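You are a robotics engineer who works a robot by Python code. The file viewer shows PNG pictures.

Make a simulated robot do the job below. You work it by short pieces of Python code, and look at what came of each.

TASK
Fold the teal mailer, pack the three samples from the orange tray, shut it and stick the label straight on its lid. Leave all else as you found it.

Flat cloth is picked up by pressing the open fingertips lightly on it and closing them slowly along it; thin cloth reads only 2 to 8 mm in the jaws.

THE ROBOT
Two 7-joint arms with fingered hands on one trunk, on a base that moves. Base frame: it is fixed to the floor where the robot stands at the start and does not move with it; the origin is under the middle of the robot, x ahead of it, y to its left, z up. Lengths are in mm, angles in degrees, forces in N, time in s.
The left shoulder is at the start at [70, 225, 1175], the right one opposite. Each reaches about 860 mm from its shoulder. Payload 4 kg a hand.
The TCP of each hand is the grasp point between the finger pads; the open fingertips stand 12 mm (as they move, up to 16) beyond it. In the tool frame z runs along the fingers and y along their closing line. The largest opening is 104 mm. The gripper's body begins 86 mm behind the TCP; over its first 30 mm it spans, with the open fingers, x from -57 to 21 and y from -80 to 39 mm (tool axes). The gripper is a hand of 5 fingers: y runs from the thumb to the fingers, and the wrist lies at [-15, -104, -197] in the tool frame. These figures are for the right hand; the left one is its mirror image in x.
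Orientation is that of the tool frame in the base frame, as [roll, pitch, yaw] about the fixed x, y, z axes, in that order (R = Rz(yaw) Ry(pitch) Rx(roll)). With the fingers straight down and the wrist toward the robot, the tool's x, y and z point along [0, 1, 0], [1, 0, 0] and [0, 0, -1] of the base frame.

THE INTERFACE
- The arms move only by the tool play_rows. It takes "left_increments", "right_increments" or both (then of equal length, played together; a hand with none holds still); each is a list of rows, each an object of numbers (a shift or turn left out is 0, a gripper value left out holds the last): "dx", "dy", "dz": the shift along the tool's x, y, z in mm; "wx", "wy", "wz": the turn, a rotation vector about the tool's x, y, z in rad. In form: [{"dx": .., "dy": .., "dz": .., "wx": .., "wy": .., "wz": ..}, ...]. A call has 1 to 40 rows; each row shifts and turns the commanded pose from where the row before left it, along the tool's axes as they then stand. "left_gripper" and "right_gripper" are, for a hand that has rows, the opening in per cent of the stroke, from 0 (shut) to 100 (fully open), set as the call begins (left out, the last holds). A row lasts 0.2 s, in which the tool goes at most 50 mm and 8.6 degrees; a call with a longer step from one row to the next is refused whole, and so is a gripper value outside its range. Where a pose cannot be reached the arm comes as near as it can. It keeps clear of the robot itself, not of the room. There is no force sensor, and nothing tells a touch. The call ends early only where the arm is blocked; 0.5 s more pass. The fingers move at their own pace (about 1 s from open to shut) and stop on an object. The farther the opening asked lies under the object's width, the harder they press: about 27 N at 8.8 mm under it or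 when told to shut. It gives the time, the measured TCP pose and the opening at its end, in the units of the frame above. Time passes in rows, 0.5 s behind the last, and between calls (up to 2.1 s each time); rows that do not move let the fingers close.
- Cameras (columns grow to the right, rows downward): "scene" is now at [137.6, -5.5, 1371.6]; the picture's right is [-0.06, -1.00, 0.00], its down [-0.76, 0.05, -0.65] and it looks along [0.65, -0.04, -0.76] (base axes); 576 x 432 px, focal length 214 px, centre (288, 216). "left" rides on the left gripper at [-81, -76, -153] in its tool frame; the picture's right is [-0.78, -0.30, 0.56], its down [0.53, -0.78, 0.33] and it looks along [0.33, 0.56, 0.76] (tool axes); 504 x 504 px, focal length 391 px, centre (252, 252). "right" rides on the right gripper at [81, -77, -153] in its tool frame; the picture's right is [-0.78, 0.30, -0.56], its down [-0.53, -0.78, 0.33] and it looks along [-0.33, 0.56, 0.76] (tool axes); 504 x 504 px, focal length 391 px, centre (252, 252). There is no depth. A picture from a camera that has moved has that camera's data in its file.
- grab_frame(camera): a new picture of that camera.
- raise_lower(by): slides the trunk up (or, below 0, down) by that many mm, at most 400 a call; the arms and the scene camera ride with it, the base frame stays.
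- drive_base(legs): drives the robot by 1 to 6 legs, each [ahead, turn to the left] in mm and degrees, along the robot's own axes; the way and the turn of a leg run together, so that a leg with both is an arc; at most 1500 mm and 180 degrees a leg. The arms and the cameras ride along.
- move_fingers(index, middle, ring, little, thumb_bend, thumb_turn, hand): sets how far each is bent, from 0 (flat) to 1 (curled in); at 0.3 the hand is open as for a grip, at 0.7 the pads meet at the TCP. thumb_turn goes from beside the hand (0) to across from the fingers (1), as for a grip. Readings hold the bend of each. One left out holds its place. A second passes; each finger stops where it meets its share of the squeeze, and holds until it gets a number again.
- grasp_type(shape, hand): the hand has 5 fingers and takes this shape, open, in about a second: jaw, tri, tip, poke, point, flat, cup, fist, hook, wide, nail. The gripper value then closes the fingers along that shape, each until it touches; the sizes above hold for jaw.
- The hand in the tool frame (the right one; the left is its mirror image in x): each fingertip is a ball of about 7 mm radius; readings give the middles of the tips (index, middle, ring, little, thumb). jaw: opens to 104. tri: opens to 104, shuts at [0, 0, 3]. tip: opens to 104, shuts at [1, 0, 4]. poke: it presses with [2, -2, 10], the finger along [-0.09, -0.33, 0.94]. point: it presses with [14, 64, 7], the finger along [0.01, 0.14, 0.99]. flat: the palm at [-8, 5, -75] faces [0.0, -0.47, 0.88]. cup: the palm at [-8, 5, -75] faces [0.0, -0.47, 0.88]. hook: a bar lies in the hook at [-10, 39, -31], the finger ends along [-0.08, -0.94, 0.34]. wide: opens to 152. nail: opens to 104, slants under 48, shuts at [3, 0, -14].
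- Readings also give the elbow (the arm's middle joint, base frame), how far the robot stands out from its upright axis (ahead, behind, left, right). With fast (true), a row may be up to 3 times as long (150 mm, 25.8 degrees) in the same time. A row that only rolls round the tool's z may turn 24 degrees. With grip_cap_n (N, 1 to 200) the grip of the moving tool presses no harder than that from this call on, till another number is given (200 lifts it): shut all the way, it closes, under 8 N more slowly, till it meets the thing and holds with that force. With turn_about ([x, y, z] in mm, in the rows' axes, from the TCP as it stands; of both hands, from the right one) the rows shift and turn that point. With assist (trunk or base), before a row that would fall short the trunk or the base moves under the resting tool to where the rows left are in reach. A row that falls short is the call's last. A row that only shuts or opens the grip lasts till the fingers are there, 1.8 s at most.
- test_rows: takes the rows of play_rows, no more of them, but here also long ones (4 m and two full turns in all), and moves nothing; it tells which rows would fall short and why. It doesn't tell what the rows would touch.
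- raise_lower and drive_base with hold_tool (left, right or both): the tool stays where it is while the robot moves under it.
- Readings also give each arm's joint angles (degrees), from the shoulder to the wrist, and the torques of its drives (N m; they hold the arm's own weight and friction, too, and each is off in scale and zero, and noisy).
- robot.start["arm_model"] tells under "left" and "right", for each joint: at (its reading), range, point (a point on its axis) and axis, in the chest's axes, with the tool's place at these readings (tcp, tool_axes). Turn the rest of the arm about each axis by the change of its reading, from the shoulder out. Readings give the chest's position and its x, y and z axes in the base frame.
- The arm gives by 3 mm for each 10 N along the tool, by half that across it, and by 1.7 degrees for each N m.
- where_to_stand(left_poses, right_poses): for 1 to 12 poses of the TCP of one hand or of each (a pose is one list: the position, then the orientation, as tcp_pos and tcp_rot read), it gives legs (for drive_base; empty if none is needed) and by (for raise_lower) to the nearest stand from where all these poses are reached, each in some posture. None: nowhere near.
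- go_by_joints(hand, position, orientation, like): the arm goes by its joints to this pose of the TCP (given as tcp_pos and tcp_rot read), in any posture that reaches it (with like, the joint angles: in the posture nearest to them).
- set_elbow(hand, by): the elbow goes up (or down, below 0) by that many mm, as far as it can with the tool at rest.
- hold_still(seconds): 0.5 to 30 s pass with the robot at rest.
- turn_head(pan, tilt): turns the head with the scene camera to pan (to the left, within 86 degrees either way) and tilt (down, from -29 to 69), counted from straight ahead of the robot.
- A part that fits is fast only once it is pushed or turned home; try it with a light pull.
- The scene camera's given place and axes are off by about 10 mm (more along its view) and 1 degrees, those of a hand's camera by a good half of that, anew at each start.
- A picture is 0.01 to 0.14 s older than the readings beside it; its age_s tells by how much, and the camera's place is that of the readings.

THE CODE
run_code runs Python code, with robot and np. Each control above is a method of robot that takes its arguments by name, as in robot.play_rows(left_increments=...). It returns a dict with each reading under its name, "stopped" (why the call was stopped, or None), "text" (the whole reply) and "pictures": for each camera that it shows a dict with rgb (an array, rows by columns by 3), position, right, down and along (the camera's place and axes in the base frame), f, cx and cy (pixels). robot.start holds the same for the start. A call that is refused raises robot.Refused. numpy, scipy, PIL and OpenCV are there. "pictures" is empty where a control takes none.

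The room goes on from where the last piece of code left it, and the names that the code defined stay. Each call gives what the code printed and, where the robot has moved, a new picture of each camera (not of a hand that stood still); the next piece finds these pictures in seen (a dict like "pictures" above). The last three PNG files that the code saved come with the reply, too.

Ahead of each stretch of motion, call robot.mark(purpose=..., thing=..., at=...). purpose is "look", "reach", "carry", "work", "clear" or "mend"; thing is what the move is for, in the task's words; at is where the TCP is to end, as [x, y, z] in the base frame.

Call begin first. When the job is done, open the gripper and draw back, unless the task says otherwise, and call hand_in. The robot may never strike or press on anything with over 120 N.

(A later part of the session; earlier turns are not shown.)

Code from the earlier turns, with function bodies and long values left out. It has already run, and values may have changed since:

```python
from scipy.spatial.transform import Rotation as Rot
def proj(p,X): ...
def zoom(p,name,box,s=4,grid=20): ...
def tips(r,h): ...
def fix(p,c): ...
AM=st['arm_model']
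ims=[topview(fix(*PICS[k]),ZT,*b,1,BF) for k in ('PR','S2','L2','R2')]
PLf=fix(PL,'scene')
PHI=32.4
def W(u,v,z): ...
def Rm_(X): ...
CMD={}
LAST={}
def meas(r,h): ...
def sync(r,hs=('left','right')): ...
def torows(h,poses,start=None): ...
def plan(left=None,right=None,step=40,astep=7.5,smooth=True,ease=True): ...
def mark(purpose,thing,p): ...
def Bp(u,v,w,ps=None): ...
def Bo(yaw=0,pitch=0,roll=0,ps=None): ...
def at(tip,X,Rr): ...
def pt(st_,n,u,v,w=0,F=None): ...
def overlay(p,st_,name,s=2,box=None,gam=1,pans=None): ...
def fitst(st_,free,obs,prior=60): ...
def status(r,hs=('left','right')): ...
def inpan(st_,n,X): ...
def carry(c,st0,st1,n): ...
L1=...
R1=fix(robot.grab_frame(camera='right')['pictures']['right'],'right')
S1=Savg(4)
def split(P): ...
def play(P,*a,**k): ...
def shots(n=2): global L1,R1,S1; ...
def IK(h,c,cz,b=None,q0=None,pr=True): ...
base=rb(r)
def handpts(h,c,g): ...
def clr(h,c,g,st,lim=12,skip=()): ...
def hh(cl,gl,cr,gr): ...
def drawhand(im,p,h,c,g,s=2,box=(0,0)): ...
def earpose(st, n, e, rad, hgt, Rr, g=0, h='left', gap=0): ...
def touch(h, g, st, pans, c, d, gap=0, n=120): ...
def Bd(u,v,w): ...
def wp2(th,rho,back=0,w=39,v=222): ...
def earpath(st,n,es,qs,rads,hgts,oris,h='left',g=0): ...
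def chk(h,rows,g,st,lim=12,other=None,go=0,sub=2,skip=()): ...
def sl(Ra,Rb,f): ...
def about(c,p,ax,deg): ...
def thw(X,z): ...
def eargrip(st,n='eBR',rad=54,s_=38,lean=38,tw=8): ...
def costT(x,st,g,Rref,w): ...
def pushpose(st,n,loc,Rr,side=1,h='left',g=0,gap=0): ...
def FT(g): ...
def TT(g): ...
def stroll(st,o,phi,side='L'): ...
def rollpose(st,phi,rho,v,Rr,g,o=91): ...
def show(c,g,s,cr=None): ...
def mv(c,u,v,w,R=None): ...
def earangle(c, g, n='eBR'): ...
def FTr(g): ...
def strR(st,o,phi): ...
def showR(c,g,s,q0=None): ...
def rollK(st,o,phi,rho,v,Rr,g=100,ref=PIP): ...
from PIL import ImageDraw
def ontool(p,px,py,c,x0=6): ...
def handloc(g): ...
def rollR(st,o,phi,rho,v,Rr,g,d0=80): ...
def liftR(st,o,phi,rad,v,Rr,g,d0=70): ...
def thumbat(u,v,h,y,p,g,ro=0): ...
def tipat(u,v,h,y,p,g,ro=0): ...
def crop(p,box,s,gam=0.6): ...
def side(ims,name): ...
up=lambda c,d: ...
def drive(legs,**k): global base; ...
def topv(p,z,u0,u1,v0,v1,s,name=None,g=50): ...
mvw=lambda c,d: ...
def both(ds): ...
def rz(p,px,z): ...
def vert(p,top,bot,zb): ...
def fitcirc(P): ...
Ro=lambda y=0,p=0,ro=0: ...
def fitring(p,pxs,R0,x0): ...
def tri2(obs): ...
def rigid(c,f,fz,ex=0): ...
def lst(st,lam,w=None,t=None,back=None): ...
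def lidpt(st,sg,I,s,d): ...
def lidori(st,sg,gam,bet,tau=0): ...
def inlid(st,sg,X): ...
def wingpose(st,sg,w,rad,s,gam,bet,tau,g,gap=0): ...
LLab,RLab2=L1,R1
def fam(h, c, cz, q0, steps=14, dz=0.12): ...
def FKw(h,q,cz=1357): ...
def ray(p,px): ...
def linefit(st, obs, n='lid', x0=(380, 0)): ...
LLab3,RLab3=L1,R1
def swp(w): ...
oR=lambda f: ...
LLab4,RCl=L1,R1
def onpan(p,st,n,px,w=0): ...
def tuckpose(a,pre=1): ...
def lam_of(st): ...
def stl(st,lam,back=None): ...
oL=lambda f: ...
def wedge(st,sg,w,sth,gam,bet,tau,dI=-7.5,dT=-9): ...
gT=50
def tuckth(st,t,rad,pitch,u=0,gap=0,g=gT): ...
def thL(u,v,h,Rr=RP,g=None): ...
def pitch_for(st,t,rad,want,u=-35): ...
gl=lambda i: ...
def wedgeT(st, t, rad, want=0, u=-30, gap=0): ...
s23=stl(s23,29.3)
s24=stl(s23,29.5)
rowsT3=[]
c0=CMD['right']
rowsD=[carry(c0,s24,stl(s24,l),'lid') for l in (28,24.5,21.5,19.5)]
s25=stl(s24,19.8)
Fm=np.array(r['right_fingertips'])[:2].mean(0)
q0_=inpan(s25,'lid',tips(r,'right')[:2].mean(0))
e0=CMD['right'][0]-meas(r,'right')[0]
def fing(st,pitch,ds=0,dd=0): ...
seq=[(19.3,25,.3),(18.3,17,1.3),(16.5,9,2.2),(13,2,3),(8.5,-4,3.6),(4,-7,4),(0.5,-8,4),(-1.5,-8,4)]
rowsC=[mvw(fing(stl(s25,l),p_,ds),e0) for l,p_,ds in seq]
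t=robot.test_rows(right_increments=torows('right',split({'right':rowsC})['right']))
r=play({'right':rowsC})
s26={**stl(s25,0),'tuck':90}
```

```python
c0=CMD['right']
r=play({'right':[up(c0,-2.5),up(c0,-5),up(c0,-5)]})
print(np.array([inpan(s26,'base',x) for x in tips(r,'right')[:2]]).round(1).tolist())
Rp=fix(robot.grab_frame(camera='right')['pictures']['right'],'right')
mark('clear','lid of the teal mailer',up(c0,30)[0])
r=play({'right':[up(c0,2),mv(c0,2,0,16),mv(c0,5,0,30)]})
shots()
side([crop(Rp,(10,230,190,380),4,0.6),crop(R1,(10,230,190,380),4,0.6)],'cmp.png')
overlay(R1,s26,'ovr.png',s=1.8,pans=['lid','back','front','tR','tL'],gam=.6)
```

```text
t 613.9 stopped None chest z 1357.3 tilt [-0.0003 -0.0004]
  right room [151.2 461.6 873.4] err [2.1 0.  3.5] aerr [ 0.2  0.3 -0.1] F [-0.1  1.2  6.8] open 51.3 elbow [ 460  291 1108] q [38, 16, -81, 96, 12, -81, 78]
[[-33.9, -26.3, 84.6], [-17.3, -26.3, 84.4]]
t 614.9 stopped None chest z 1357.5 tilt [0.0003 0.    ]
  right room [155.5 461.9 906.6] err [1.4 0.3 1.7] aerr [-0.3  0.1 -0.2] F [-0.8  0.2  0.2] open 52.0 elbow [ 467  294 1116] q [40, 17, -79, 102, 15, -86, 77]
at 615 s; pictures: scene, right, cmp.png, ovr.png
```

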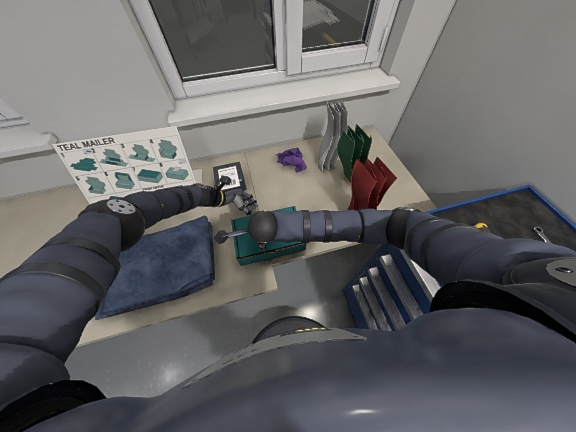

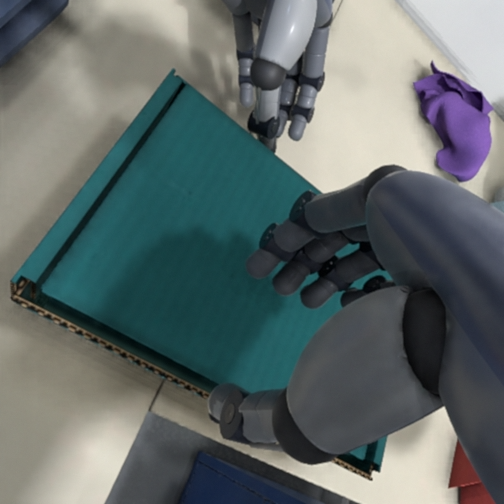

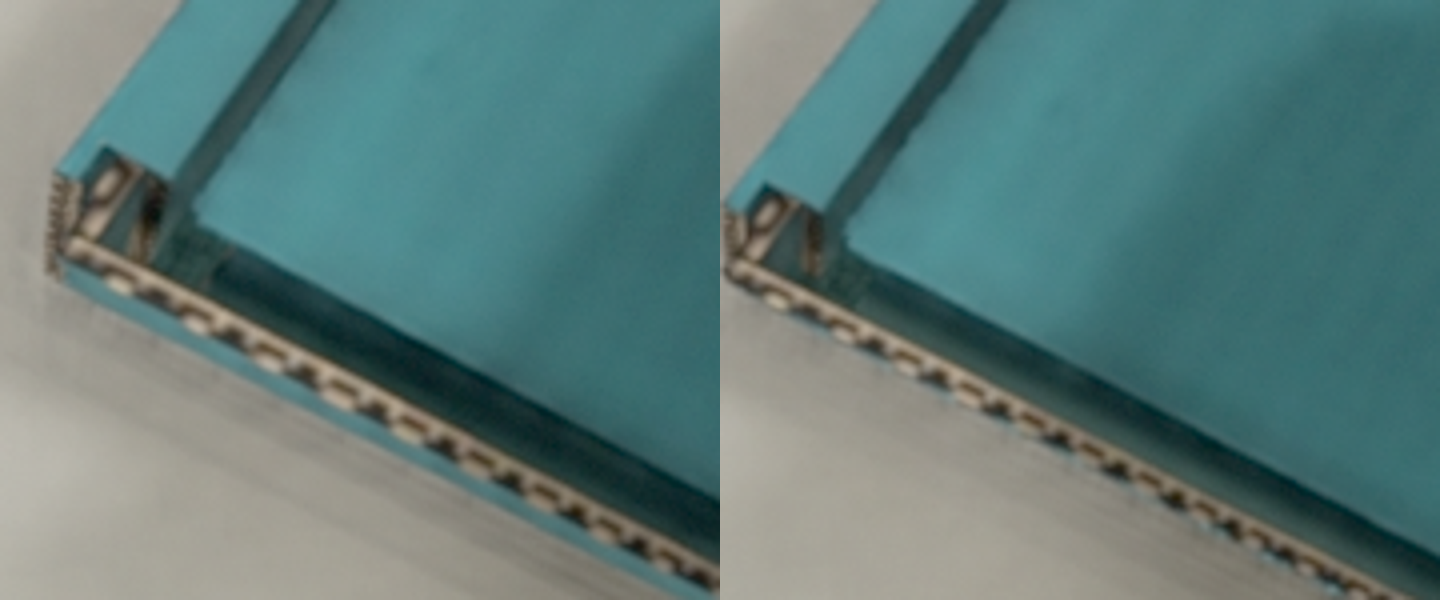

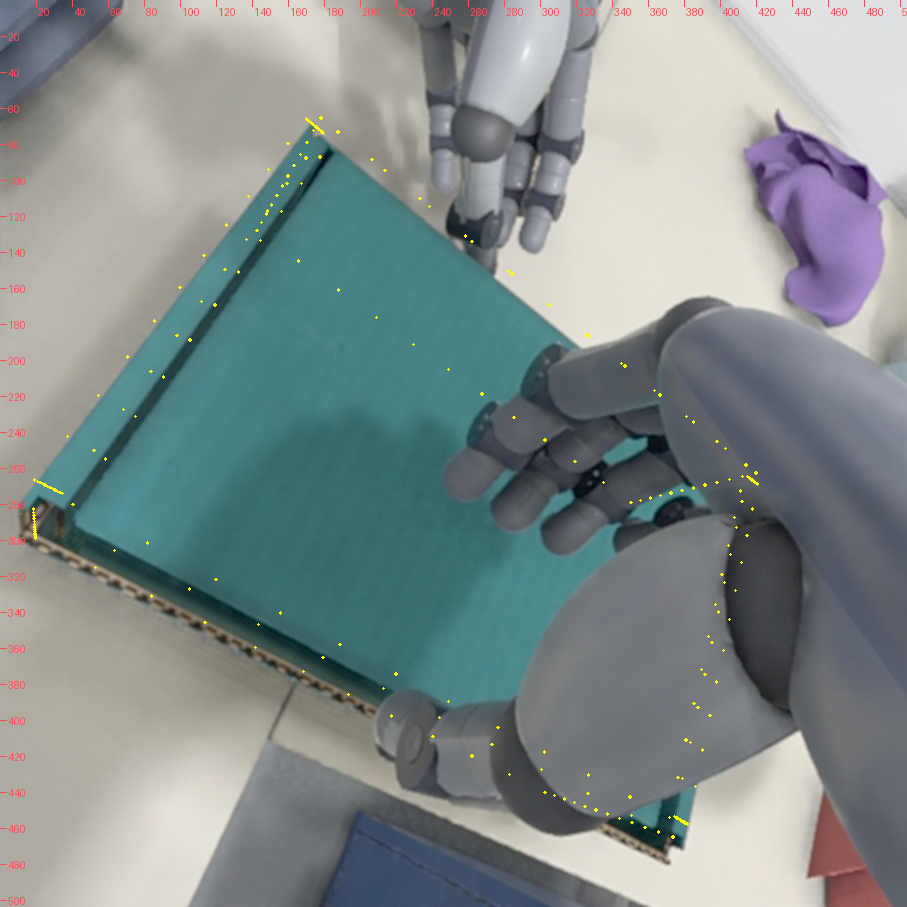

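```python
zoom(LLab3,'z1.png',(70,5,280,190),4.5,20); zoom(LLab4,'z2.png',(220,130,390,260),5.5,20); zoom(RLab3,'z3.png',(70,5,250,175),5,20)
```

```text
at 615 s; pictures: z1.png, z2.png, z3.png
```

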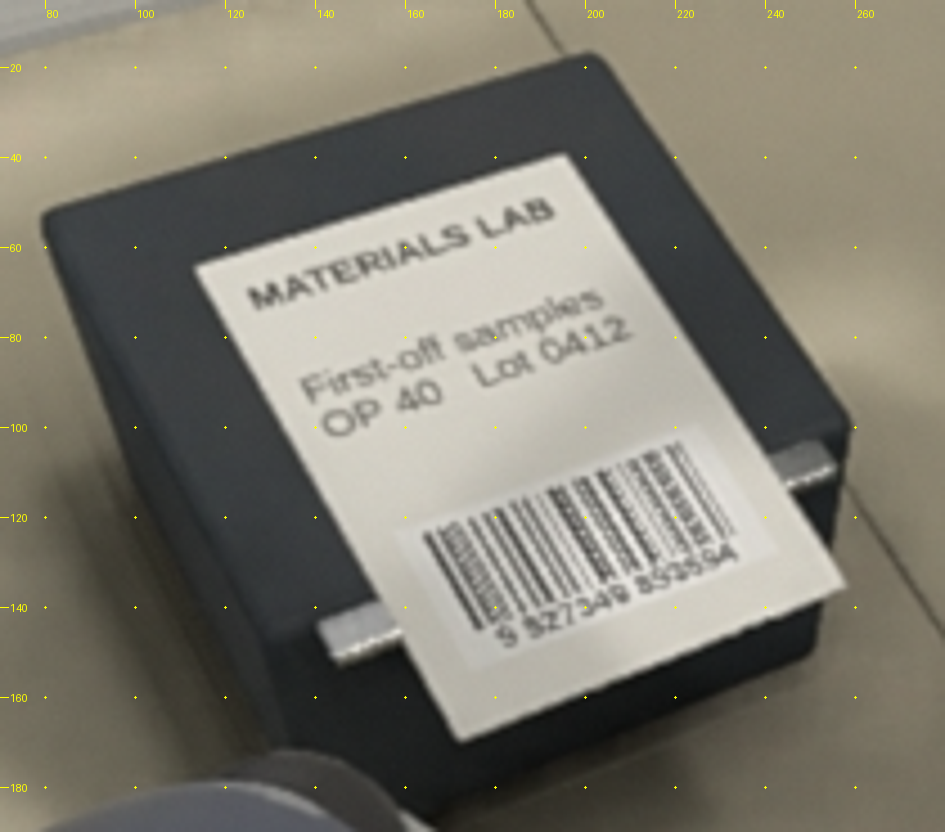

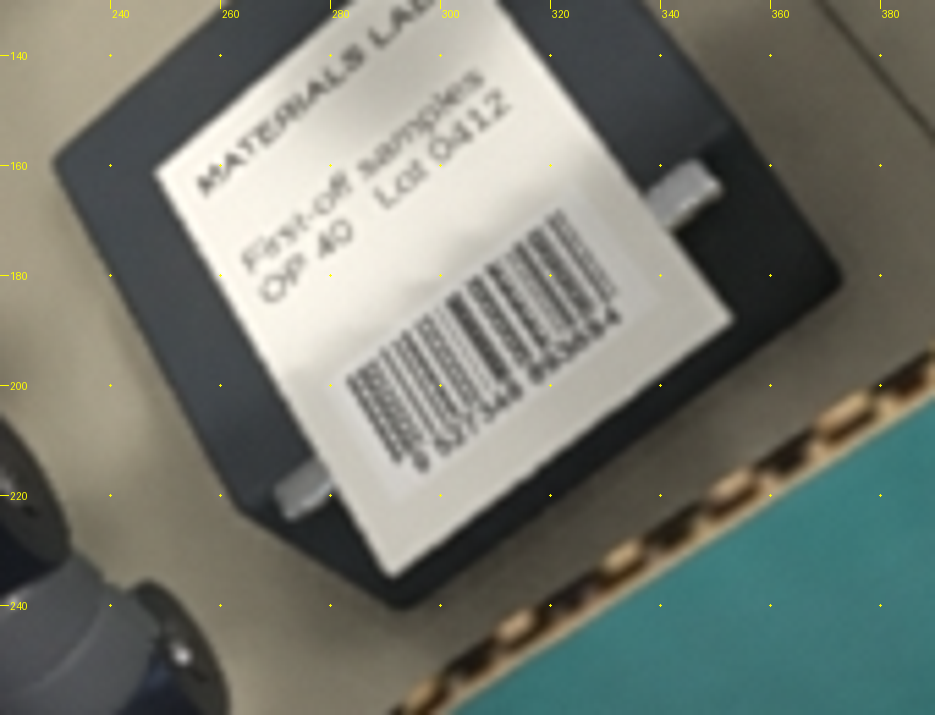

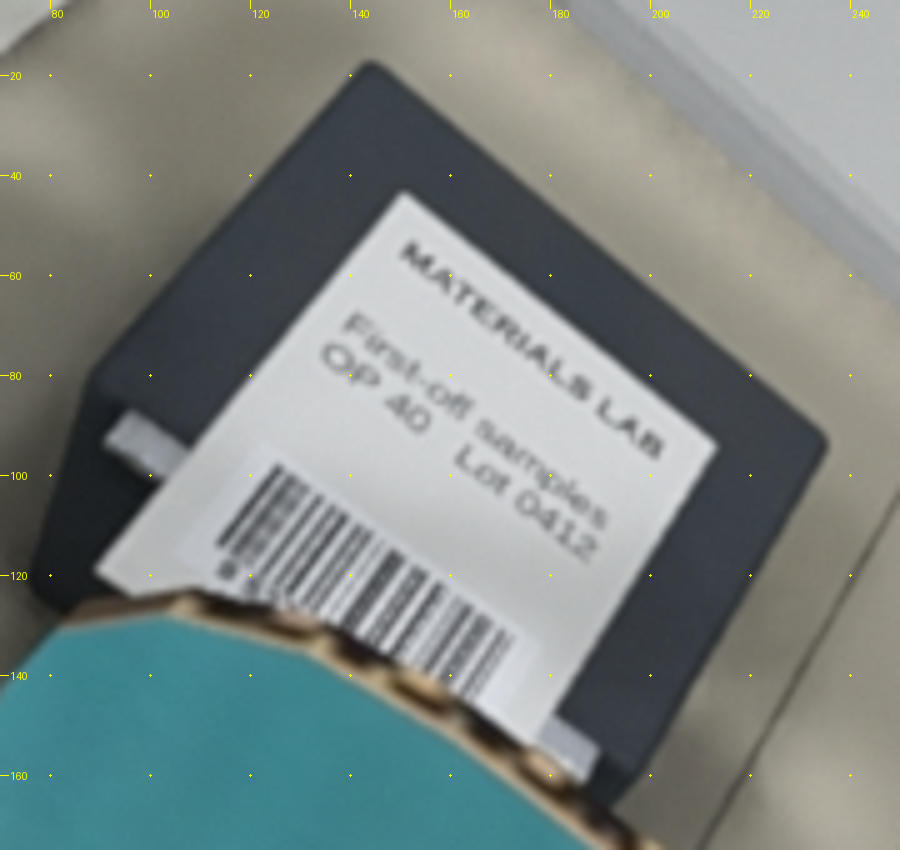

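```python
zoom(RLab2,'z1.png',(0,0,300,200),3.3,20); zoom(L1,'z2.png',(0,0,160,220),4,20)
LB={'BL':tri2([(LLab3,(113,64.3)),(LLab4,(247.8,161.3)),(RLab3,(150.5,43.2))]),
'BR':tri2([(LLab3,(195.8,39.2)),(RLab3,(213.3,94.2))]),
'FL':tri2([(LLab3,(172,170)),(LLab4,(291,235)),(RLab3,(88.7,119.3))]),
'FR':tri2([(LLab3,(258,135.3)),(LLab4,(353.3,187.7)),(L1,(66,139.5))]),
'barL':tri2([(LLab3,(144.5,151.5)),(LLab4,(273,224.5)),(RLab3,(90.7,93))]),
'barR':tri2([(LLab3,(255.5,108.5)),(LLab4,(351,164)),(RLab3,(187,161.5)),(L1,(65.5,92))]),
'topBL':tri2([(LLab3,(79,53)),(LLab4,(229.5,159.5)),(RLab3,(144,16.5))]),
'topBR':tri2([(LLab3,(202,16.5)),(RLab3,(236,93.5))]),
'botFR':tri2([(LLab3,(251,151)),(LLab4,(373.5,181)),(L1,(100,157))])}
for k,v in LB.items(): print(k,v)
```

```text
BL (array([ 38.9, 863.3, 854.1]), [[-0.4, -1.1], [1.5, 0.1], [-1.0, -1.1]])
BR (array([117. , 866.8, 851.3]), [[-0.1, -0.1], [-0.1, 0.1]])
FL (array([ 40.9, 749. , 852.6]), [[-0.2, -0.7], [1.3, 0.3], [-0.7, -1.2]])
FR (array([117. , 750.6, 852.7]), [[-0.5, -0.2], [1.0, 1.0], [-0.9, -2.4]])
barL (array([ 28.8, 773.2, 851.9]), [[-0.2, -0.5], [1.0, 0.3], [-0.5, -1.1]])
barR (array([129. , 775.8, 851. ]), [[-0.2, 0.9], [1.3, 0.2], [-1.0, -1.3], [0.6, -3.2]])
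topBL (array([ 18.2, 889.3, 850.4]), [[-0.4, -1.0], [0.9, -0.2], [-1.1, -0.5]])
topBR (array([137.6, 896.3, 846.1]), [[0.2, 0.4], [0.2, -0.3]])
botFR (array([136.9, 783.4, 780.8]), [[-0.8, -1.1], [1.2, 1.6], [-0.3, -1.7]])
at 615 s; pictures: z1.png, z2.png
```

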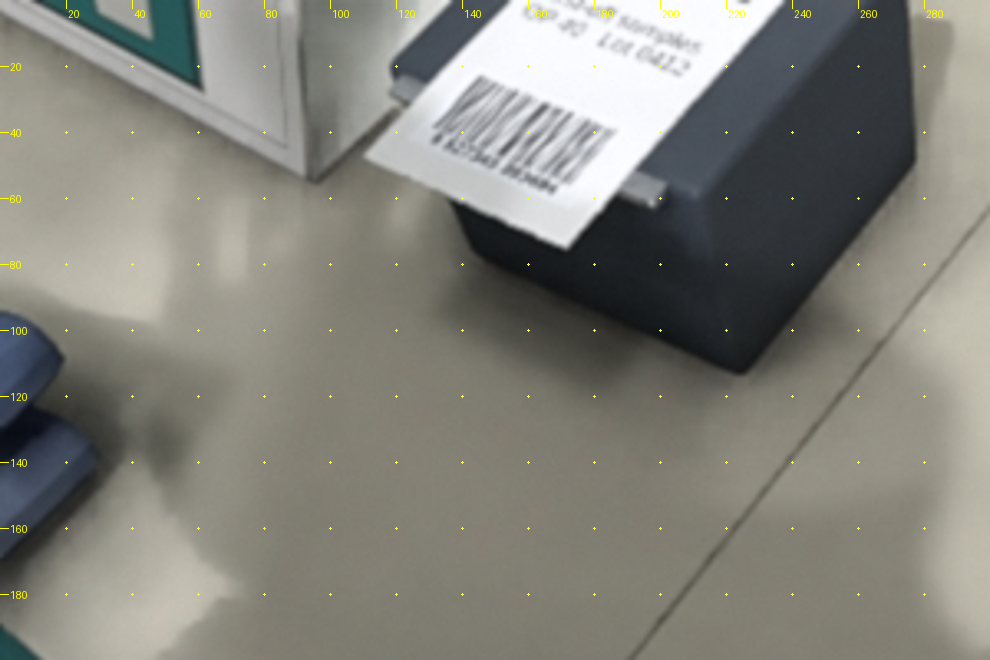

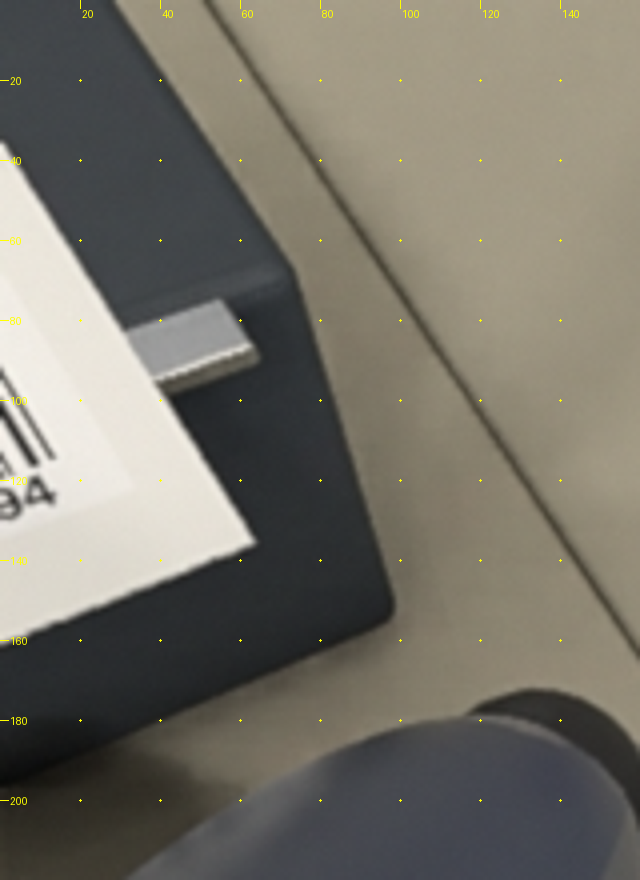

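```python
def purple(p):
    a=p['rgb'].astype(float); m=(a[...,2]>a[...,1]*1.35)&(a[...,0]>a[...,1]*1.12)&(a[...,2]>35)
    from scipy import ndimage as ni
    l,n=ni.label(m); k=np.argmax(ni.sum(m,l,range(1,n+1)))+1; return ni.binary_fill_holes(l==k)
def foot(p,z):
    m=purple(p); vs,us=np.nonzero(m); X=np.array([rz(p,(u,v),z)[:2] for u,v in zip(us[::3],vs[::3])]); return X.mean(0).round(),X.min(0).round(),X.max(0).round(),len(us)
P0=robot.start['pictures']['scene']
print(rz(S1,(288,216),790))
for nm,p in [('start',P0),('PLf',PLf),('S1',S1),('RCl',RCl),('R1',R1)]:
    try: print(nm,Rm_(p['position']).round(),foot(p,792))
    except Exception as e: print(nm,e)
ims=[topv(p,790,230,500,770,1010,2.2,None,50) for p in (PLf,S1,RCl)]
side(ims,'cl.png')
```

```text
Traceback (most recent call last):
  File "code373", line 8, in <module>
    print(rz(S1,(288,216),790))
          ~~^^^^^^^^^^^^^^^^^^
  File "code276", line 1, in rz
    def rz(p,px,z): return Rm_(onz(p,*px,z))
                               ~~~^^^^^^^^^
  File "code3", line 8, in onz
    o,d=ray(p,u,v); return o+d*(z-o[2])/d[2]
        ~~~^^^^^^^
TypeError: ray() takes 2 positional arguments but 3 were given
at 615 s; pictures: none, as the robot has not moved
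```

```python
def ray(p,u,v=None):
    if v is None: u,v=u
    d=p['along']+p['right']*(u-p['cx'])/p['f']+p['down']*(v-p['cy'])/p['f']; return p['position'],d/np.linalg.norm(d)
for nm,p in [('start',P0),('PLf',PLf),('S1',S1),('RCl',RCl),('R1',R1)]:
    try: print(nm,Rm_(p['position']).round(),foot(p,792))
    except Exception as e: print(nm,e)
ims=[topv(p,790,230,500,770,1010,2.2,None,50) for p in (PLf,S1,RCl)]
side(ims,'cl.png'); side([crop(PLf,(0,0,PLf['rgb'].shape[1],PLf['rgb'].shape[0]),1.6,0.8)],'plf.png')
```

```text
start [  78.  113. 1372.] (array([362., 922.]), array([286., 855.]), array([ 424., 1016.]), 460)
PLf [ -19.  122. 1377.] (array([354., 903.]), array([276., 830.]), array([417., 995.]), 929)
S1 [ 169.  150. 1534.] (array([380., 905.]), array([313., 821.]), array([429., 973.]), 405)
RCl [ 237.  542. 1187.] (array([381., 899.]), array([306., 813.]), array([438., 971.]), 5571)
R1 [  77.  412. 1058.] (array([390., 904.]), array([300., 805.]), array([ 466., 1005.]), 5472)
at 615 s; pictures: cl.png, plf.png
```

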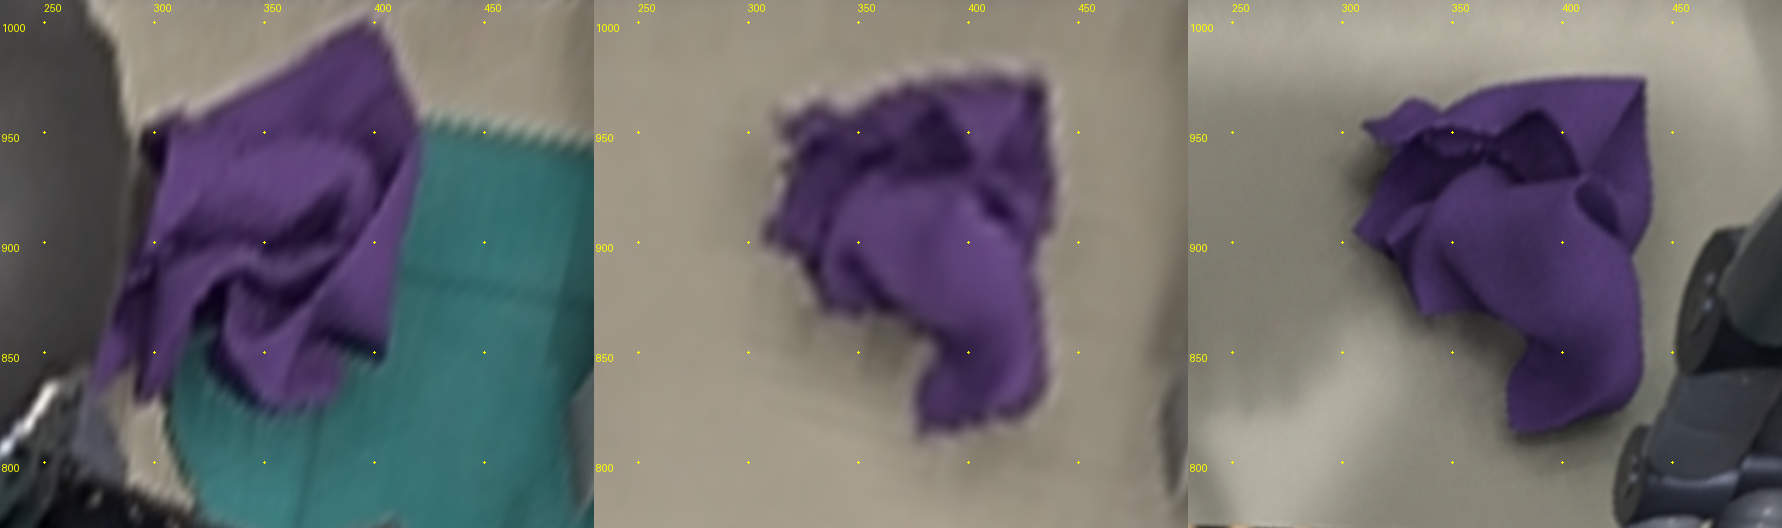

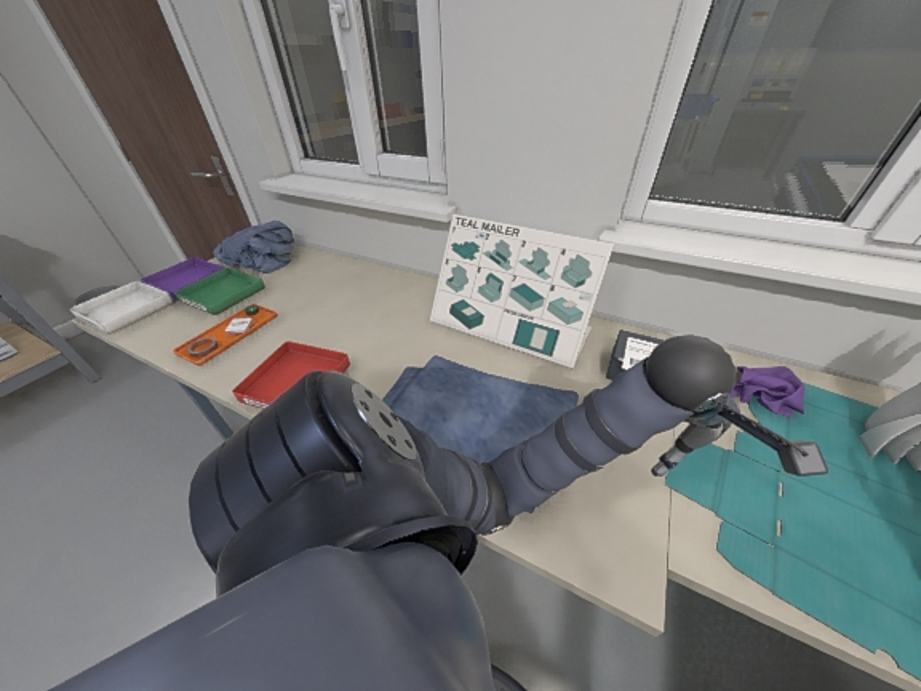

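```python
pics={k:v for k,v in globals().items() if isinstance(v,dict) and 'rgb' in v and 'position' in v}
C0=W(350,890,795)
for k,p in pics.items():
    d=C0-np.array(p['position'])
    if d@p['along']<50: continue
    uv=proj(p,C0); H,Wd=p['rgb'].shape[:2]
    if 0<uv[0]<Wd and 0<uv[1]<H:
        try: f_=foot(p,800); print(k,Rm_(p['position']).round(),f_[0],f_[3])
        except Exception as e: print(k,'-')
```

```text
P0 [  78.  113. 1372.] [358. 911.] 460
S [ 195.  221. 1463.] [206. 761.] 380
R [178. 653. 966.] [193. 767.] 45662
R1 [  77.  412. 1058.] [380. 889.] 5472
Sf [  71.  111. 1362.] [342. 893.] 460
PLf [ -19.  122. 1377.] [348. 892.] 929
Lf [ 161.  417. 1089.] [343. 882.] 4944
S2 [ 263.  166. 1579.] [353. 923.] 445
L2 [ 191.  468. 1312.] [359. 890.] 6480
R2 [ 453.  387. 1267.] [335. 884.] 5846
S2f [ 258.  159. 1570.] [341. 897.] 445
L2f [ 183.  482. 1308.] [348. 894.] 6480
R2f [ 455.  393. 1257.] [342. 886.] 5846
L3 [ 295.  484. 1023.] [348. 878.] 4731
R3 [ 311.  262. 1067.] [366. 863.] 1139
R3f [ 312.  271. 1060.] [370. 866.] 1139
L3f [ 307.  495. 1021.] [354. 879.] 4731
R4 [ 312.  262. 1006.] [282. 824.] 505
S4 [ 262.  164. 1517.] [355. 922.] 479
L4 -
R5 [ 313.  263. 1006.] [310. 887.] 2830
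S5 [ 263.  165. 1517.] [323. 919.] 507
L5 -
L5f -
R6 [ 313.  263. 1006.] [269. 821.] 4262
S6 [ 262.  165. 1517.] [290. 859.] 566
S7 [ 195.  220. 1508.] [277. 834.] 729
S6f [ 257.  158. 1509.] [280. 836.] 566
R6f [314. 272. 999.] [275. 822.] 4262
R8 [ 226.  735. 1033.] [273. 829.] 40913
L8 -
S8 [ 195.  220. 1509.] [-1388.   655.] 648
L9 [ 93. 380. 927.] [424. 973.] 143
R9 [ 282.  781. 1008.] [336. 905.] 51012
S9 [ 195.  220. 1509.] [-1389.   655.] 658
R9b [ 283.  781. 1009.] [336. 905.] 50864
Sa [ 195.  220. 1509.] [-1389.   655.] 657
Sb [ 196.  220. 1508.] [-1388.   655.] 656
Lc -
Sc [ 195.  218. 1508.] [-1388.   655.] 657
Le -
Se [ 195.  217. 1508.] [-1388.   655.] 659
Sg [ 196.  219. 1508.] [-1389.   654.] 661
RLab [145. 680. 962.] [193. 806.] 33249
Lh [ 27. 444. 902.] [399. 908.] 4995
Rh [ 190.  667. 1008.] [228. 822.] 24642
Sh [ 158.  162. 1453.] [400. 962.] 8
Li [152. 572. 919.] [ 353. 1111.] 13287
Si [ 195.  219. 1438.] [-1368.   693.] 241
Lj [ 85. 510. 907.] [-87. 290.] 4943
Sj [ 195.  221. 1464.] [322. 869.] 451
Rj [ 275.  688. 1039.] [327. 852.] 38112
Lk [185. 550. 922.] [241. 714.] 2226
Sk [ 195.  219. 1438.] [-1368.   693.] 239
Rk [270. 656. 962.] [275. 784.] 27021
S1 [ 169.  150. 1534.] [378. 897.] 405
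Rp [  72.  413. 1024.] [373. 888.] 5151
L2_ [170. 538. 939.] [192. 786.] 9480
L3_ [ 51. 511. 876.] [ 602. 1731.] 5076
Lx [187. 527. 942.] [195. 766.] 10211
La_ [211. 517. 934.] [207. 767.] 9206
R8f [ 226.  743. 1024.] [273. 835.] 40913
R7f [ 326.  486. 1103.] [278. 828.] 8959
Lold [-49. 415. 952.] [370. 923.] 572
Sold -
p [  77.  412. 1058.] [380. 889.] 5472
LT1 [-1017.   370.  1047.] [457. 875.] 12
ST1 [-789.  169. 1534.] [-1389.   587.] 1377
LT2 -
ST2 [-789.  169. 1533.] [-1347.   582.] 867
LLab [1.000e+00 5.850e+02 1.112e+03] [368. 859.] 3394
RLab2 [ 356.  575. 1108.] [359. 883.] 6563
LLab3 [ -11.  585. 1112.] [378. 867.] 4401
RLab3 [  99.  545. 1170.] [330. 914.] 840
RCl [ 237.  542. 1187.] [378. 892.] 5571
at 615 s; pictures: none, as the robot has not moved
```

```python
def PU(q,yaw=0,psi=0):
    R_=Ro(180+yaw,-(90-q)); return Rot.from_rotvec(R_[:,1]*np.radians(psi)).as_matrix()@R_
print([Rm_(PU(10,0,20)[:,k]).round(2) for k in range(3)])
print(np.array(AM['left']['range']).tolist())
for b in (base,(base[0],base[1]+50,base[2])):
  for cz in (1357,1257,1157):
    print('base',np.round(b),cz)
    for psi in (0,20):
        for q0 in ([30,20,-30,60,-90,0,-60],[30,20,-30,60,0,0,-150]):
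            q=IK('left',(W(79,757.5,852.5),PU(8,1,psi)),cz,b=b,q0=q0)
        IK('left',(W(180,469,887),PU(28,0,psi)),cz,b=b,q0=q)
    IK('right',(W(385,875,795),Ro(0,45)),cz,b=b,q0=[50,10,-80,50,0,-40,80])
```

```text
[array([ 0.94, -0.34,  0.06]), array([ 0.  , -0.17, -0.98]), array([ 0.34,  0.93, -0.16])]
[[-66.0, 170.0], [-23.0, 147.0], [-147.0, 147.0], [2.0, 144.0], [-164.0, 164.0], [-115.0, 115.0], [-172.0, 172.0]]
base [154.  33.  30.] 1357
left [39, 0, -48, 38, -10, -36, -121] e 0.0 elbow [ -44  330 1109] wrist [ 97 577 983]
left [38, 0, -46, 38, -11, -36, -123] e 0.0 elbow [ -41  328 1107] wrist [ 97 577 984]
left [16, 7, -62, 98, -5, -88, -115] e 0.0 elbow [ -86  215 1043] wrist [ 195  344 1072]
left [35, 6, -39, 44, -158, 26, 10] e 0.1 elbow [ -83  316 1096] wrist [ 29 583 982]
left [45, 13, -72, 44, 26, -21, -140] e 0.0 elbow [-114  351 1132] wrist [ 29 582 983]
left [31, 24, -79, 105, 15, -69, -112] e 0.0 elbow [-176  283 1094] wrist [ 127  350 1069]
right [51, 2, -94, 7, -77, -24, 168] e 107.6 elbow [ 387  350 1150] wrist [392 592 955]
base [154.  33.  30.] 1257
left [41, 10, -53, 64, 2, -56, -125] e 0.0 elbow [ -99  339 1017] wrist [ 97 577 983]
left [38, 8, -47, 64, -1, -56, -129] e 0.0 elbow [ -89  329 1008] wrist [ 97 577 983]
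left [33, 10, -71, 111, 11, -105, -104] e 0.0 elbow [-99 297 985] wrist [ 195  344 1072]
left [37, 16, -45, 68, -158, 44, 23] e 0.1 elbow [-137  321 1009] wrist [ 29 583 983]
left [47, 22, -65, 68, 27, -39, -141] e 0.0 elbow [-166  350 1049] wrist [ 29 582 983]
left [41, 25, -78, 119, 24, -83, -109] e 0.0 elbow [-180  323 1027] wrist [ 127  350 1069]
right [57, 2, -101, 7, -72, -23, 171] e 50.4 elbow [ 389  367 1074] wrist [395 625 901]
base [154.  33.  30.] 1157
left [47, 14, -52, 78, 9, -70, -128] e 0.0 elbow [-121  359  943] wrist [ 97 577 983]
left [44, 12, -48, 78, 6, -71, -132] e 0.0 elbow [-112  353  933] wrist [ 97 577 983]
left [71, 12, -90, 119, 47, -102, -75] e 0.0 elbow [-104  424 1052] wrist [ 195  344 1072]
left [45, 23, -50, 82, -152, 57, 29] e 0.1 elbow [-171  347  947] wrist [ 29 583 983]
left [52, 27, -61, 82, 32, -53, -143] e 0.0 elbow [-190  362  977] wrist [ 29 583 983]
left [61, 25, -81, 128, 41, -90, -98] e 0.0 elbow [-176  388 1008] wrist [ 127  350 1069]
right [63, 5, -99, 12, -70, -21, 167] e 1.4 elbow [ 404  386 1006] wrist [400 661 862]
base [154.  83.  30.] 1357
left [32, 7, -53, 57, -11, -46, -117] e 0.0 elbow [ -86  347 1083] wrist [ 97 577 983]
left [28, 5, -44, 57, -15, -45, -123] e 0.0 elbow [ -72  333 1073] wrist [ 97 577 983]
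left [6, 6, -60, 103, -14, -90, -118] e 0.0 elbow [ -81  208 1030] wrist [ 195  344 1072]
left [29, 15, -48, 61, -164, 31, 27] e 3.0 elbow [-132  335 1082] wrist [ 26 585 984]
left [35, 19, -63, 62, 13, -29, -136] e 0.0 elbow [-150  359 1103] wrist [ 29 582 983]
left [20, 23, -75, 111, 6, -73, -115] e 0.0 elbow [-176  281 1068] wrist [ 127  350 1069]
right [49, 3, -102, 7, -72, -28, 172] e 71.2 elbow [ 388  389 1137] wrist [394 620 930]
base [154.  83.  30.] 1257
left [35, 15, -54, 78, -1, -63, -121] e 0.0 elbow [-127  362 1000] wrist [ 97 577 983]
left [31, 11, -46, 78, -5, -62, -128] e 0.0 elbow [-108  343  983] wrist [ 97 577 983]
left [9, 1, -58, 117, -14, -108, -125] e 0.0 elbow [-56 225 932] wrist [ 195  344 1072]
left [27, 18, -39, 82, -164, 50, 24] e 0.1 elbow [-148  327  981] wrist [ 29 583 983]
left [39, 26, -61, 82, 19, -45, -137] e 0.0 elbow [-190  366 1027] wrist [ 29 583 983]
left [32, 24, -77, 126, 16, -89, -109] e 0.0 elbow [-176  338  998] wrist [ 127  350 1069]
right [53, 4, -93, 9, -81, -28, 172] e 11.6 elbow [ 396  406 1058] wrist [398 654 871]
base [154.  83.  30.] 1157
left [42, 18, -53, 91, 7, -77, -124] e 0.0 elbow [-143  389  928] wrist [ 97 577 983]
left [38, 14, -47, 91, 3, -77, -130] e 0.0 elbow [-127  375  910] wrist [ 97 577 983]
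left [74, 9, -96, 125, 50, -104, -64] e 0.0 elbow [ -84  480 1066] wrist [ 195  344 1072]
left [37, 25, -46, 94, -157, 63, 32] e 0.1 elbow [-185  365  923] wrist [ 29 583 983]
left [45, 30, -58, 94, 27, -59, -138] e 0.0 elbow [-210  386  958] wrist [ 29 583 983]
left [59, 22, -85, 135, 38, -96, -90] e 0.0 elbow [-163  437  999] wrist [ 127  350 1069]
right [51, 22, -68, 49, -53, -25, 117] e 0.0 elbow [498 387 968] wrist [400 662 861]
at 615 s; pictures: none, as the robot has not moved
```

```python
obs=[(R1,('back',-117.5,156,-1.5),(174,69)),(R1,('front',-117.5,-153),(13,294)),(R1,('front',117.5,-153),(371,478)),(R1,('lid',-110.5,307,-1.5),(41,290)),(R1,('tL',-206,-73.5,-1.5),(36,281)),(R1,('tR',199,-73.7,-1.5),(380,469)),
(S1,('base',-121,-77),(241,265.5)),(S1,('base',121,-77),(304,250.5))]
sF=fitst(s26,['u','v','a','lid','front'],obs); print(lam_of(sF))
pose=np.array([*W(sF['u'],sF['v'],0)[:2],sF['a']+PHI])
r=LAST['r']; sync(r); cz=1357
def obst(h,c,g):
    X,rr,nm=handpts(h,c,g); X=np.array([Rm_(x) for x in X]); o={}
    for k,(lo,hi) in dict(disp=((18,783,780),(138,896,852)),label=((40,749,851),(117,866,854)),bar=((28,773,847),(130,785,852)),jeans=((-400,385,780),(-20,700,830)),card=((-400,770,780),(-40,950,1030)),red=((489,437,780),(600,610,1030)),grey=((480,800,780),(600,960,1030)),box=((57,432,780),(304,596,862)),table=((-1000,330,700),(700,1030,781))).items():
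        d=np.linalg.norm(np.maximum(np.maximum(np.array(lo)-X,X-np.array(hi)),0),axis=1)-rr; i=d.argmin()
        if d[i]<30: o[k]=(int(round(d[i])),nm[i])
    return o
RK=PU(6,1,12)
cPick=(W(79,757.5,852.5),RK); cPre=(cPick[0]-RK[:,2]*40,RK)
qL=np.array(r['left_joint angles']); qP=IK('left',cPre,cz,q0=[38,5,-50,45,0,-35,-125])
for f in np.linspace(0,1,9):
    c_=FKw('left',qL*(1-f)+qP*f); print(round(f,2),Rm_(c_[0]).round(),'z',Rm_(c_[1][:,2]).round(2),'y',Rm_(c_[1][:,1]).round(2),obst('left',c_,30))
print(np.degrees(Rot.from_matrix(RK@CMD['left'][1].T).magnitude()))
```

```text
{'u': 181.2, 'v': 515.0, 'a': -1.1, 'lid': 104.3, 'front': 86.5} res [ 6.3  1.1 -0.1 -0.   0.9  0.1 -0.5 -0.8 -3.7  0.1  2.8 -0.7 -0.1  0.6
  1.  -0. ]
-14.099999999999994
left [36, 16, -63, 59, 1, -34, -121] e 0.0 elbow [-133  313 1102] wrist [ 48 534 981]
0.0 [150. 632. 837.] z [ 0.56 -0.43 -0.71] y [ 0.32  0.9  -0.29] {'box': (6, 'thT'), 'table': (24, 'ringT')}
0.12 [162. 627. 813.] z [ 0.4  -0.26 -0.88] y [0.57 0.82 0.01] {'box': (2, 'th2'), 'table': (11, 'ringT')}
0.25 [167. 634. 796.] z [ 0.24  0.02 -0.97] y [0.77 0.61 0.2 ] {'box': (4, 'th1'), 'table': (0, 'thT')}
0.38 [164. 650. 790.] z [ 0.09  0.34 -0.94] y [0.92 0.34 0.21] {'box': (0, 'th0'), 'table': (-7, 'thT')}
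0.5 [154. 670. 795.] z [-0.04  0.63 -0.78] y [1.   0.1  0.02] {'box': (-26, 'cam'), 'table': (-1, 'idxT')}
0.62 [137. 689. 809.] z [-0.11  0.83 -0.54] y [ 0.96 -0.06 -0.29] {'box': (-26, 'cam'), 'table': (6, 'idxT')}
0.75 [117. 705. 828.] z [-0.09  0.95 -0.3 ] y [ 0.77 -0.13 -0.63] {'jeans': (27, 'cam'), 'box': (-5, 'palm'), 'table': (17, 'idx1')}
0.88 [ 95. 714. 845.] z [ 0.02  0.99 -0.13] y [ 0.43 -0.13 -0.89] {'label': (23, 'thT'), 'box': (3, 'palm'), 'table': (22, 'idx1')}
1.0 [ 71. 718. 857.] z [ 0.19  0.98 -0.1 ] y [ 0.   -0.1  -0.99] {'label': (25, 'idxT'), 'box': (9, 'palm')}
155.42868961777688
at 615 s; pictures: none, as the robot has not moved
```

```python
sF=stl({**sF,'back':90},-2); sF['tuck']=88
RK=PU(12,1,12)
cPick=(W(79,757.5,852.5),RK); cPre=(W(76,728,854),RK)
qP=IK('left',cPre,cz,q0=[38,5,-50,45,0,-35,-125])
oL=lambda f:FKw('left',qL*(1-f)+qP*f)[1]
wl=[(W(146,648,862),oL(.04)),(W(142,660,895),oL(.2)),(W(135,675,915),oL(.38)),(W(122,692,922),oL(.55)),(W(105,706,915),oL(.7)),(W(90,716,895),oL(.84)),(W(80,722,868),oL(.95)),cPre]
PL=plan(left=wl,step=36,astep=8.2)
RW=Bo(80,12,0); cWait=(Bp(75,35,150),RW); c=CMD['right']
PRr=plan(right=[(Bp(25,-35,150),sl(c[1],RW,.3)),(Bp(80,0,160),sl(c[1],RW,.7)),(Bp(105,30,155),RW)],step=36,astep=8)['right']
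n=len(PL['left']); PRr=PRr+[PRr[-1]]*(n-len(PRr))
for i,(a,b) in enumerate(zip(PL['left'],PRr)): print(i,Rm_(a[0]).round(),obst('left',a,32),obst('right',b,40),hh(a,32,b,40),Rm_(b[0]+b[1]@[-15,-104,-197]).round())
Ps=split({'left':PL['left']+[cPick],'right':PRr+[PRr[-1]]})
t=robot.test_rows(left_increments=torows('left',Ps['left']),right_increments=torows('right',Ps['right'])); print(t['text'][:400])
print(obst('left',cPick,30),obst('left',cPick,0))
```

```text
left [41, 15, -68, 56, 15, -36, -127] e 0.0 elbow [-126  335 1119] wrist [ 53 558 997]
0 [147. 636. 847.] {'box': (9, 'thT')} {} (98, 'cam', 'idx0') [ 183.  388. 1119.]
1 [146. 648. 863.] {'box': (21, 'thT')} {} (99, 'cam', 'idx0') [ 213.  391. 1123.]
2 [145. 652. 872.] {'box': (27, 'thT')} {} (92, 'cam', 'idx0') [ 243.  396. 1128.]
3 [144. 654. 879.] {} {} (87, 'cam', 'idx0') [ 271.  404. 1130.]
4 [143. 657. 887.] {} {} (86, 'cam', 'idx0') [ 298.  415. 1130.]
5 [142. 660. 893.] {} {} (90, 'cam', 'idx0') [ 324.  428. 1128.]
6 [141. 663. 899.] {} {} (95, 'cam', 'idx0') [ 350.  443. 1126.]
7 [139. 666. 903.] {} {} (103, 'cam', 'idx0') [ 373.  460. 1124.]
8 [138. 669. 907.] {} {} (111, 'cam', 'idx0') [ 392.  478. 1120.]
9 [136. 672. 911.] {} {} (107, 'idx0', 'lit1') [ 409.  499. 1115.]
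10 [135. 675. 914.] {} {} (100, 'idx0', 'lit1') [ 424.  520. 1109.]
11 [132. 679. 917.] {} {} (96, 'idx0', 'lit1') [ 430.  530. 1107.]
12 [129. 683. 918.] {} {} (93, 'idx0', 'lit1') [ 430.  530. 1107.]
13 [126. 686. 920.] {} {} (92, 'idx0', 'lit1') [ 430.  530. 1107.]
14 [123. 690. 921.] {} {} (92, 'idx0', 'lit1') [ 430.  530. 1107.]
15 [120. 694. 921.] {} {} (95, 'idx0', 'ring1') [ 430.  530. 1107.]
16 [115. 697. 919.] {} {} (98, 'mid0', 'lit1') [ 430.  530. 1107.]
17 [111. 701. 918.] {} {} (99, 'ring0', 'lit1') [ 430.  530. 1107.]
18 [107. 704. 916.] {} {} (100, 'lit0', 'lit1') [ 430.  530. 1107.]
19 [103. 707. 912.] {} {} (102, 'lit0', 'lit2') [ 430.  530. 1107.]
20 [ 99. 710. 907.] {} {} (105, 'lit0', 'lit2') [ 430.  530. 1107.]
21 [ 95. 713. 901.] {} {} (111, 'lit0', 'ring2') [ 430.  530. 1107.]
22 [ 91. 715. 895.] {} {} (118, 'palm', 'ring2') [ 430.  530. 1107.]
23 [ 87. 718. 887.] {'label': (25, 'idxT')} {} (127, 'palm', 'ring2') [ 430.  530. 1107.]
24 [ 84. 720. 878.] {'label': (22, 'idxT'), 'box': (25, 'palm')} {} (134, 'palm', 'ring2') [ 430.  530. 1107.]
25 [ 80. 722. 869.] {'label': (20, 'idxT'), 'box': (23, 'palm')} {} (139, 'wrist', 'idx1') [ 430.  530. 1107.]
26 [ 77. 726. 859.] {'label': (20, 'idxT'), 'box': (20, 'palm')} {} (140, 'wrist', 'idx1') [ 430.  530. 1107.]
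27 [ 76. 728. 854.] {'label': (19, 'thT'), 'box': (21, 'palm')} {} (140, 'wrist', 'idx1') [ 430.  530. 1107.]
every row is in reach
left fingertips at the last pose, as now bent (base frame): [[680.0, 342.0, 830.0], [686.0, 327.0, 829.0], [689.0, 309.0, 830.0], [683.0, 292.0, 832.0], [690.0, 342.0, 879.0]]
right fingertips at the last pose, as now bent (base frame): [[594.0, 78.0, 937.0], [609.0, 84.0, 937.0], [625.0, 89.0, 941.0], [639.0, 94.0, 954.0], [623.0, 19.0, 924.0]]
{'disp': (17, 'idxT'), 'label': (13, 'thT'), 'bar': (16, 'idxT')} {'disp': (15, 'thT'), 'label': (-2, 'ringT'), 'bar': (5, 'idxT')}
at 615 s; pictures: scene
```

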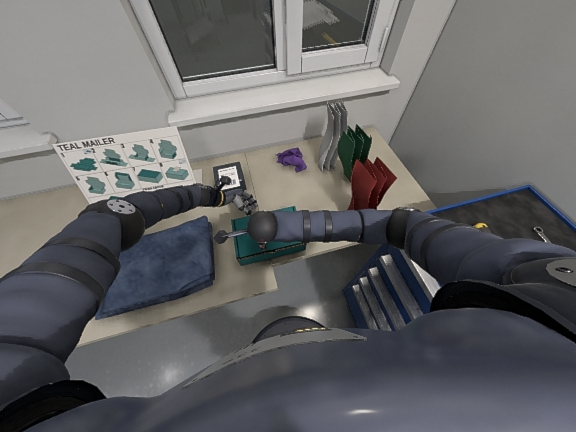

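```python
R0=CMD['left'][1]
for mix in (0,0.5):
    def oM(f):
        a=sl(R0,RK,f); return sl(a,oL(f),mix)
    wl=[(W(146,648,862),oM(.04)),(W(142,660,895),oM(.2)),(W(135,675,915),oM(.38)),(W(122,692,922),oM(.55)),(W(105,706,915),oM(.7)),(W(90,716,895),oM(.84)),(W(80,722,868),oM(.95)),cPre]
    PLm=plan(left=wl,step=36,astep=8.2); n=len(PLm['left']); Rr_=(PRr+[PRr[-1]]*10)[:n]
    worst={}
    for a,b in zip(PLm['left'],Rr_):
        for k,v in obst('left',a,32).items():
            if k not in worst or v<worst[k]: worst[k]=v
    print(mix,n,worst,min(hh(a,32,b,40) for a,b in zip(PLm['left'],Rr_)))
    Ps=split({'left':PLm['left']+[cPick],'right':Rr_+[Rr_[-1]]})
    t=robot.test_rows(left_increments=torows('left',Ps['left']),right_increments=torows('right',Ps['right'])); print(t['text'][:260])
    globals()['Pm%d'%(mix*10)]={'left':PLm['left'],'right':Rr_}
    print([Rm_(a[0]+a[1]@[15,-104,-197]).round().astype(int).tolist() for a in PLm['left'][::3]])
```

```text
0 21 {'box': (11, 'thT'), 'label': (17, 'idxT')} (109, 'cam', 'idx0')
left hand would fall short: row 21 (row 21: the arm would meet the robot's body; short by 7.0 mm and 4.0 degrees; another posture of the arm reaches the last pose; with assist the robot looks for a place from which the rows are in reach)
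left fingertips at the
[[-10, 625, 1007], [-29, 612, 1024], [-33, 584, 1025], [-24, 560, 1025], [-7, 543, 1024], [15, 538, 1019], [41, 545, 1005]]
0.5 30 {'box': (11, 'thT'), 'label': (18, 'idxT')} (104, 'cam', 'idx0')
left hand would fall short: row 28, 29, 30 (row 28: the arm would meet the robot's body; short by 24.0 mm and 7.0 degrees; another posture of the arm reaches the last pose; with assist the robot looks for a place from which the rows are in reach)
left fingerti
[[-8, 626, 1009], [-13, 596, 1059], [-27, 592, 1046], [-34, 580, 1029], [-32, 564, 1017], [-23, 548, 1010], [-9, 534, 1011], [8, 525, 1018], [24, 524, 1032], [44, 537, 1023]]
at 615 s; pictures: scene
```

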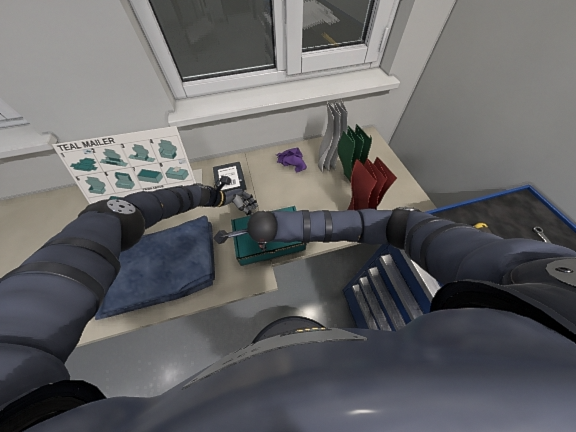

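```python
wl=[(W(146,648,862),oL(.04)),(W(142,660,895),oL(.2)),(W(135,675,915),oL(.38)),(W(122,692,922),oL(.55)),(W(105,706,915),oL(.7)),(W(90,716,895),oL(.84)),(W(80,722,868),oL(.95)),cPre]
PL=plan(left=wl,step=36,astep=8.45); n=len(PL['left']); Rr_=(PRr+[PRr[-1]]*10)[:n]
RPl=PU(28,-1.1,12); cPl=(W(180,469,888),RPl)
later=[cPick,(W(79,740,900),PU(20,1,12)),(W(120,600,950),RPl),(W(180,475,930),RPl),cPl,(W(178,430,900),RPl)]
Ps=split({'left':PL['left'],'right':Rr_})
t=robot.test_rows(left_increments=torows('left',Ps['left']+later),right_increments=torows('right',Ps['right']+[Rr_[-1]]*len(later))); print(len(Ps['left']),t['text'][:300])
print([hh(c_,0,Rr_[-1],40) for c_ in later])
```

```text
27 every row is in reach
left fingertips at the last pose, as now bent (base frame): [[451.0, 80.0, 877.0], [457.0, 64.0, 878.0], [459.0, 47.0, 881.0], [453.0, 30.0, 887.0], [472.0, 86.0, 922.0]]
right fingertips at the last pose, as now bent (base frame): [[594.0, 78.0, 937.0], [609.0, 84.0, 937.0], [
[(141, 'wrist', 'idx1'), (151, 'palm', 'ring1'), (82, 'lit1', 'idx1'), (78, 'ringT', 'idx2'), (96, 'thT', 'idxT'), (121, 'thT', 'idxT')]
at 615 s; pictures: scene
```

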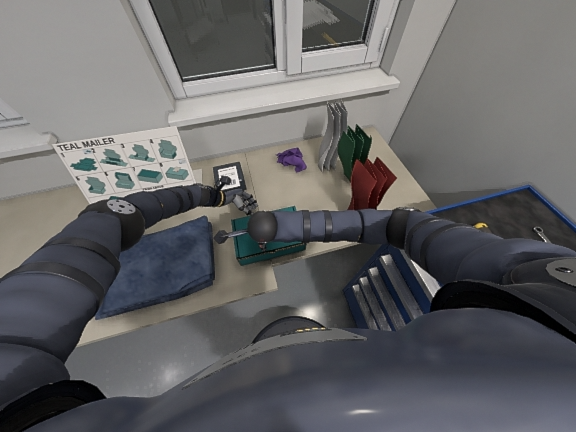

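```python
mark('reach','label',cPick[0])
r=play(Ps,lg=28,rg=30)
shots()
def ovlab(p,pts,name,s=1.8,box=None,gam=.8):
    im=overlay(p,sF,None,s=s,box=box,gam=gam,pans=['lid']); d=ImageDraw.Draw(im); box=box or (0,0,0,0)
    for X in pts:
        q=(proj(p,X)-box[:2])*s; d.ellipse([q[0]-3,q[1]-3,q[0]+3,q[1]+3],outline=(255,0,0))
    im.save(name)
LC=[W(*LB[k][0]) for k in ('BL','BR','FL','FR','barL','barR')]
ovlab(L1,LC,'ovl.png'); overlay(S1,sF,'ov.png',s=6,box=(200,150,340,280),pans=['lid','back','front'],gam=.7)
print(np.array([Rm_(x) for x in tips(r,'left')]).round(1))
```

```text
t 620.9 stopped None chest z 1358.4 tilt [0.0002 0.    ]
  left room [ 77.  728.1 855.3] err [1.  0.1 1.3] aerr [ 0.1 -0.2  0.2] F [ 0.9  6.4 -5.4] open 29.7 elbow [ -71  423 1251] q [74, 5, -146, 55, 20, -22, -54]
  right room [285.3 542.6 935. ] err [-1.4 -0.4 -1. ] aerr [-0.1 -0.1 -0.2] F [-1.3  0.5 -1.1] open 31.4 elbow [ 600  296 1218] q [56, 43, -84, 82, 115, -39, -69]
[[ 71.7 728.  833.8]
 [ 89.7 725.5 833.1]
 [104.9 718.8 834.9]
 [116.  703.  835.9]
 [ 76.9 735.3 875.4]]
at 621 s; pictures: scene, right, left, ovl.png, ov.png
```

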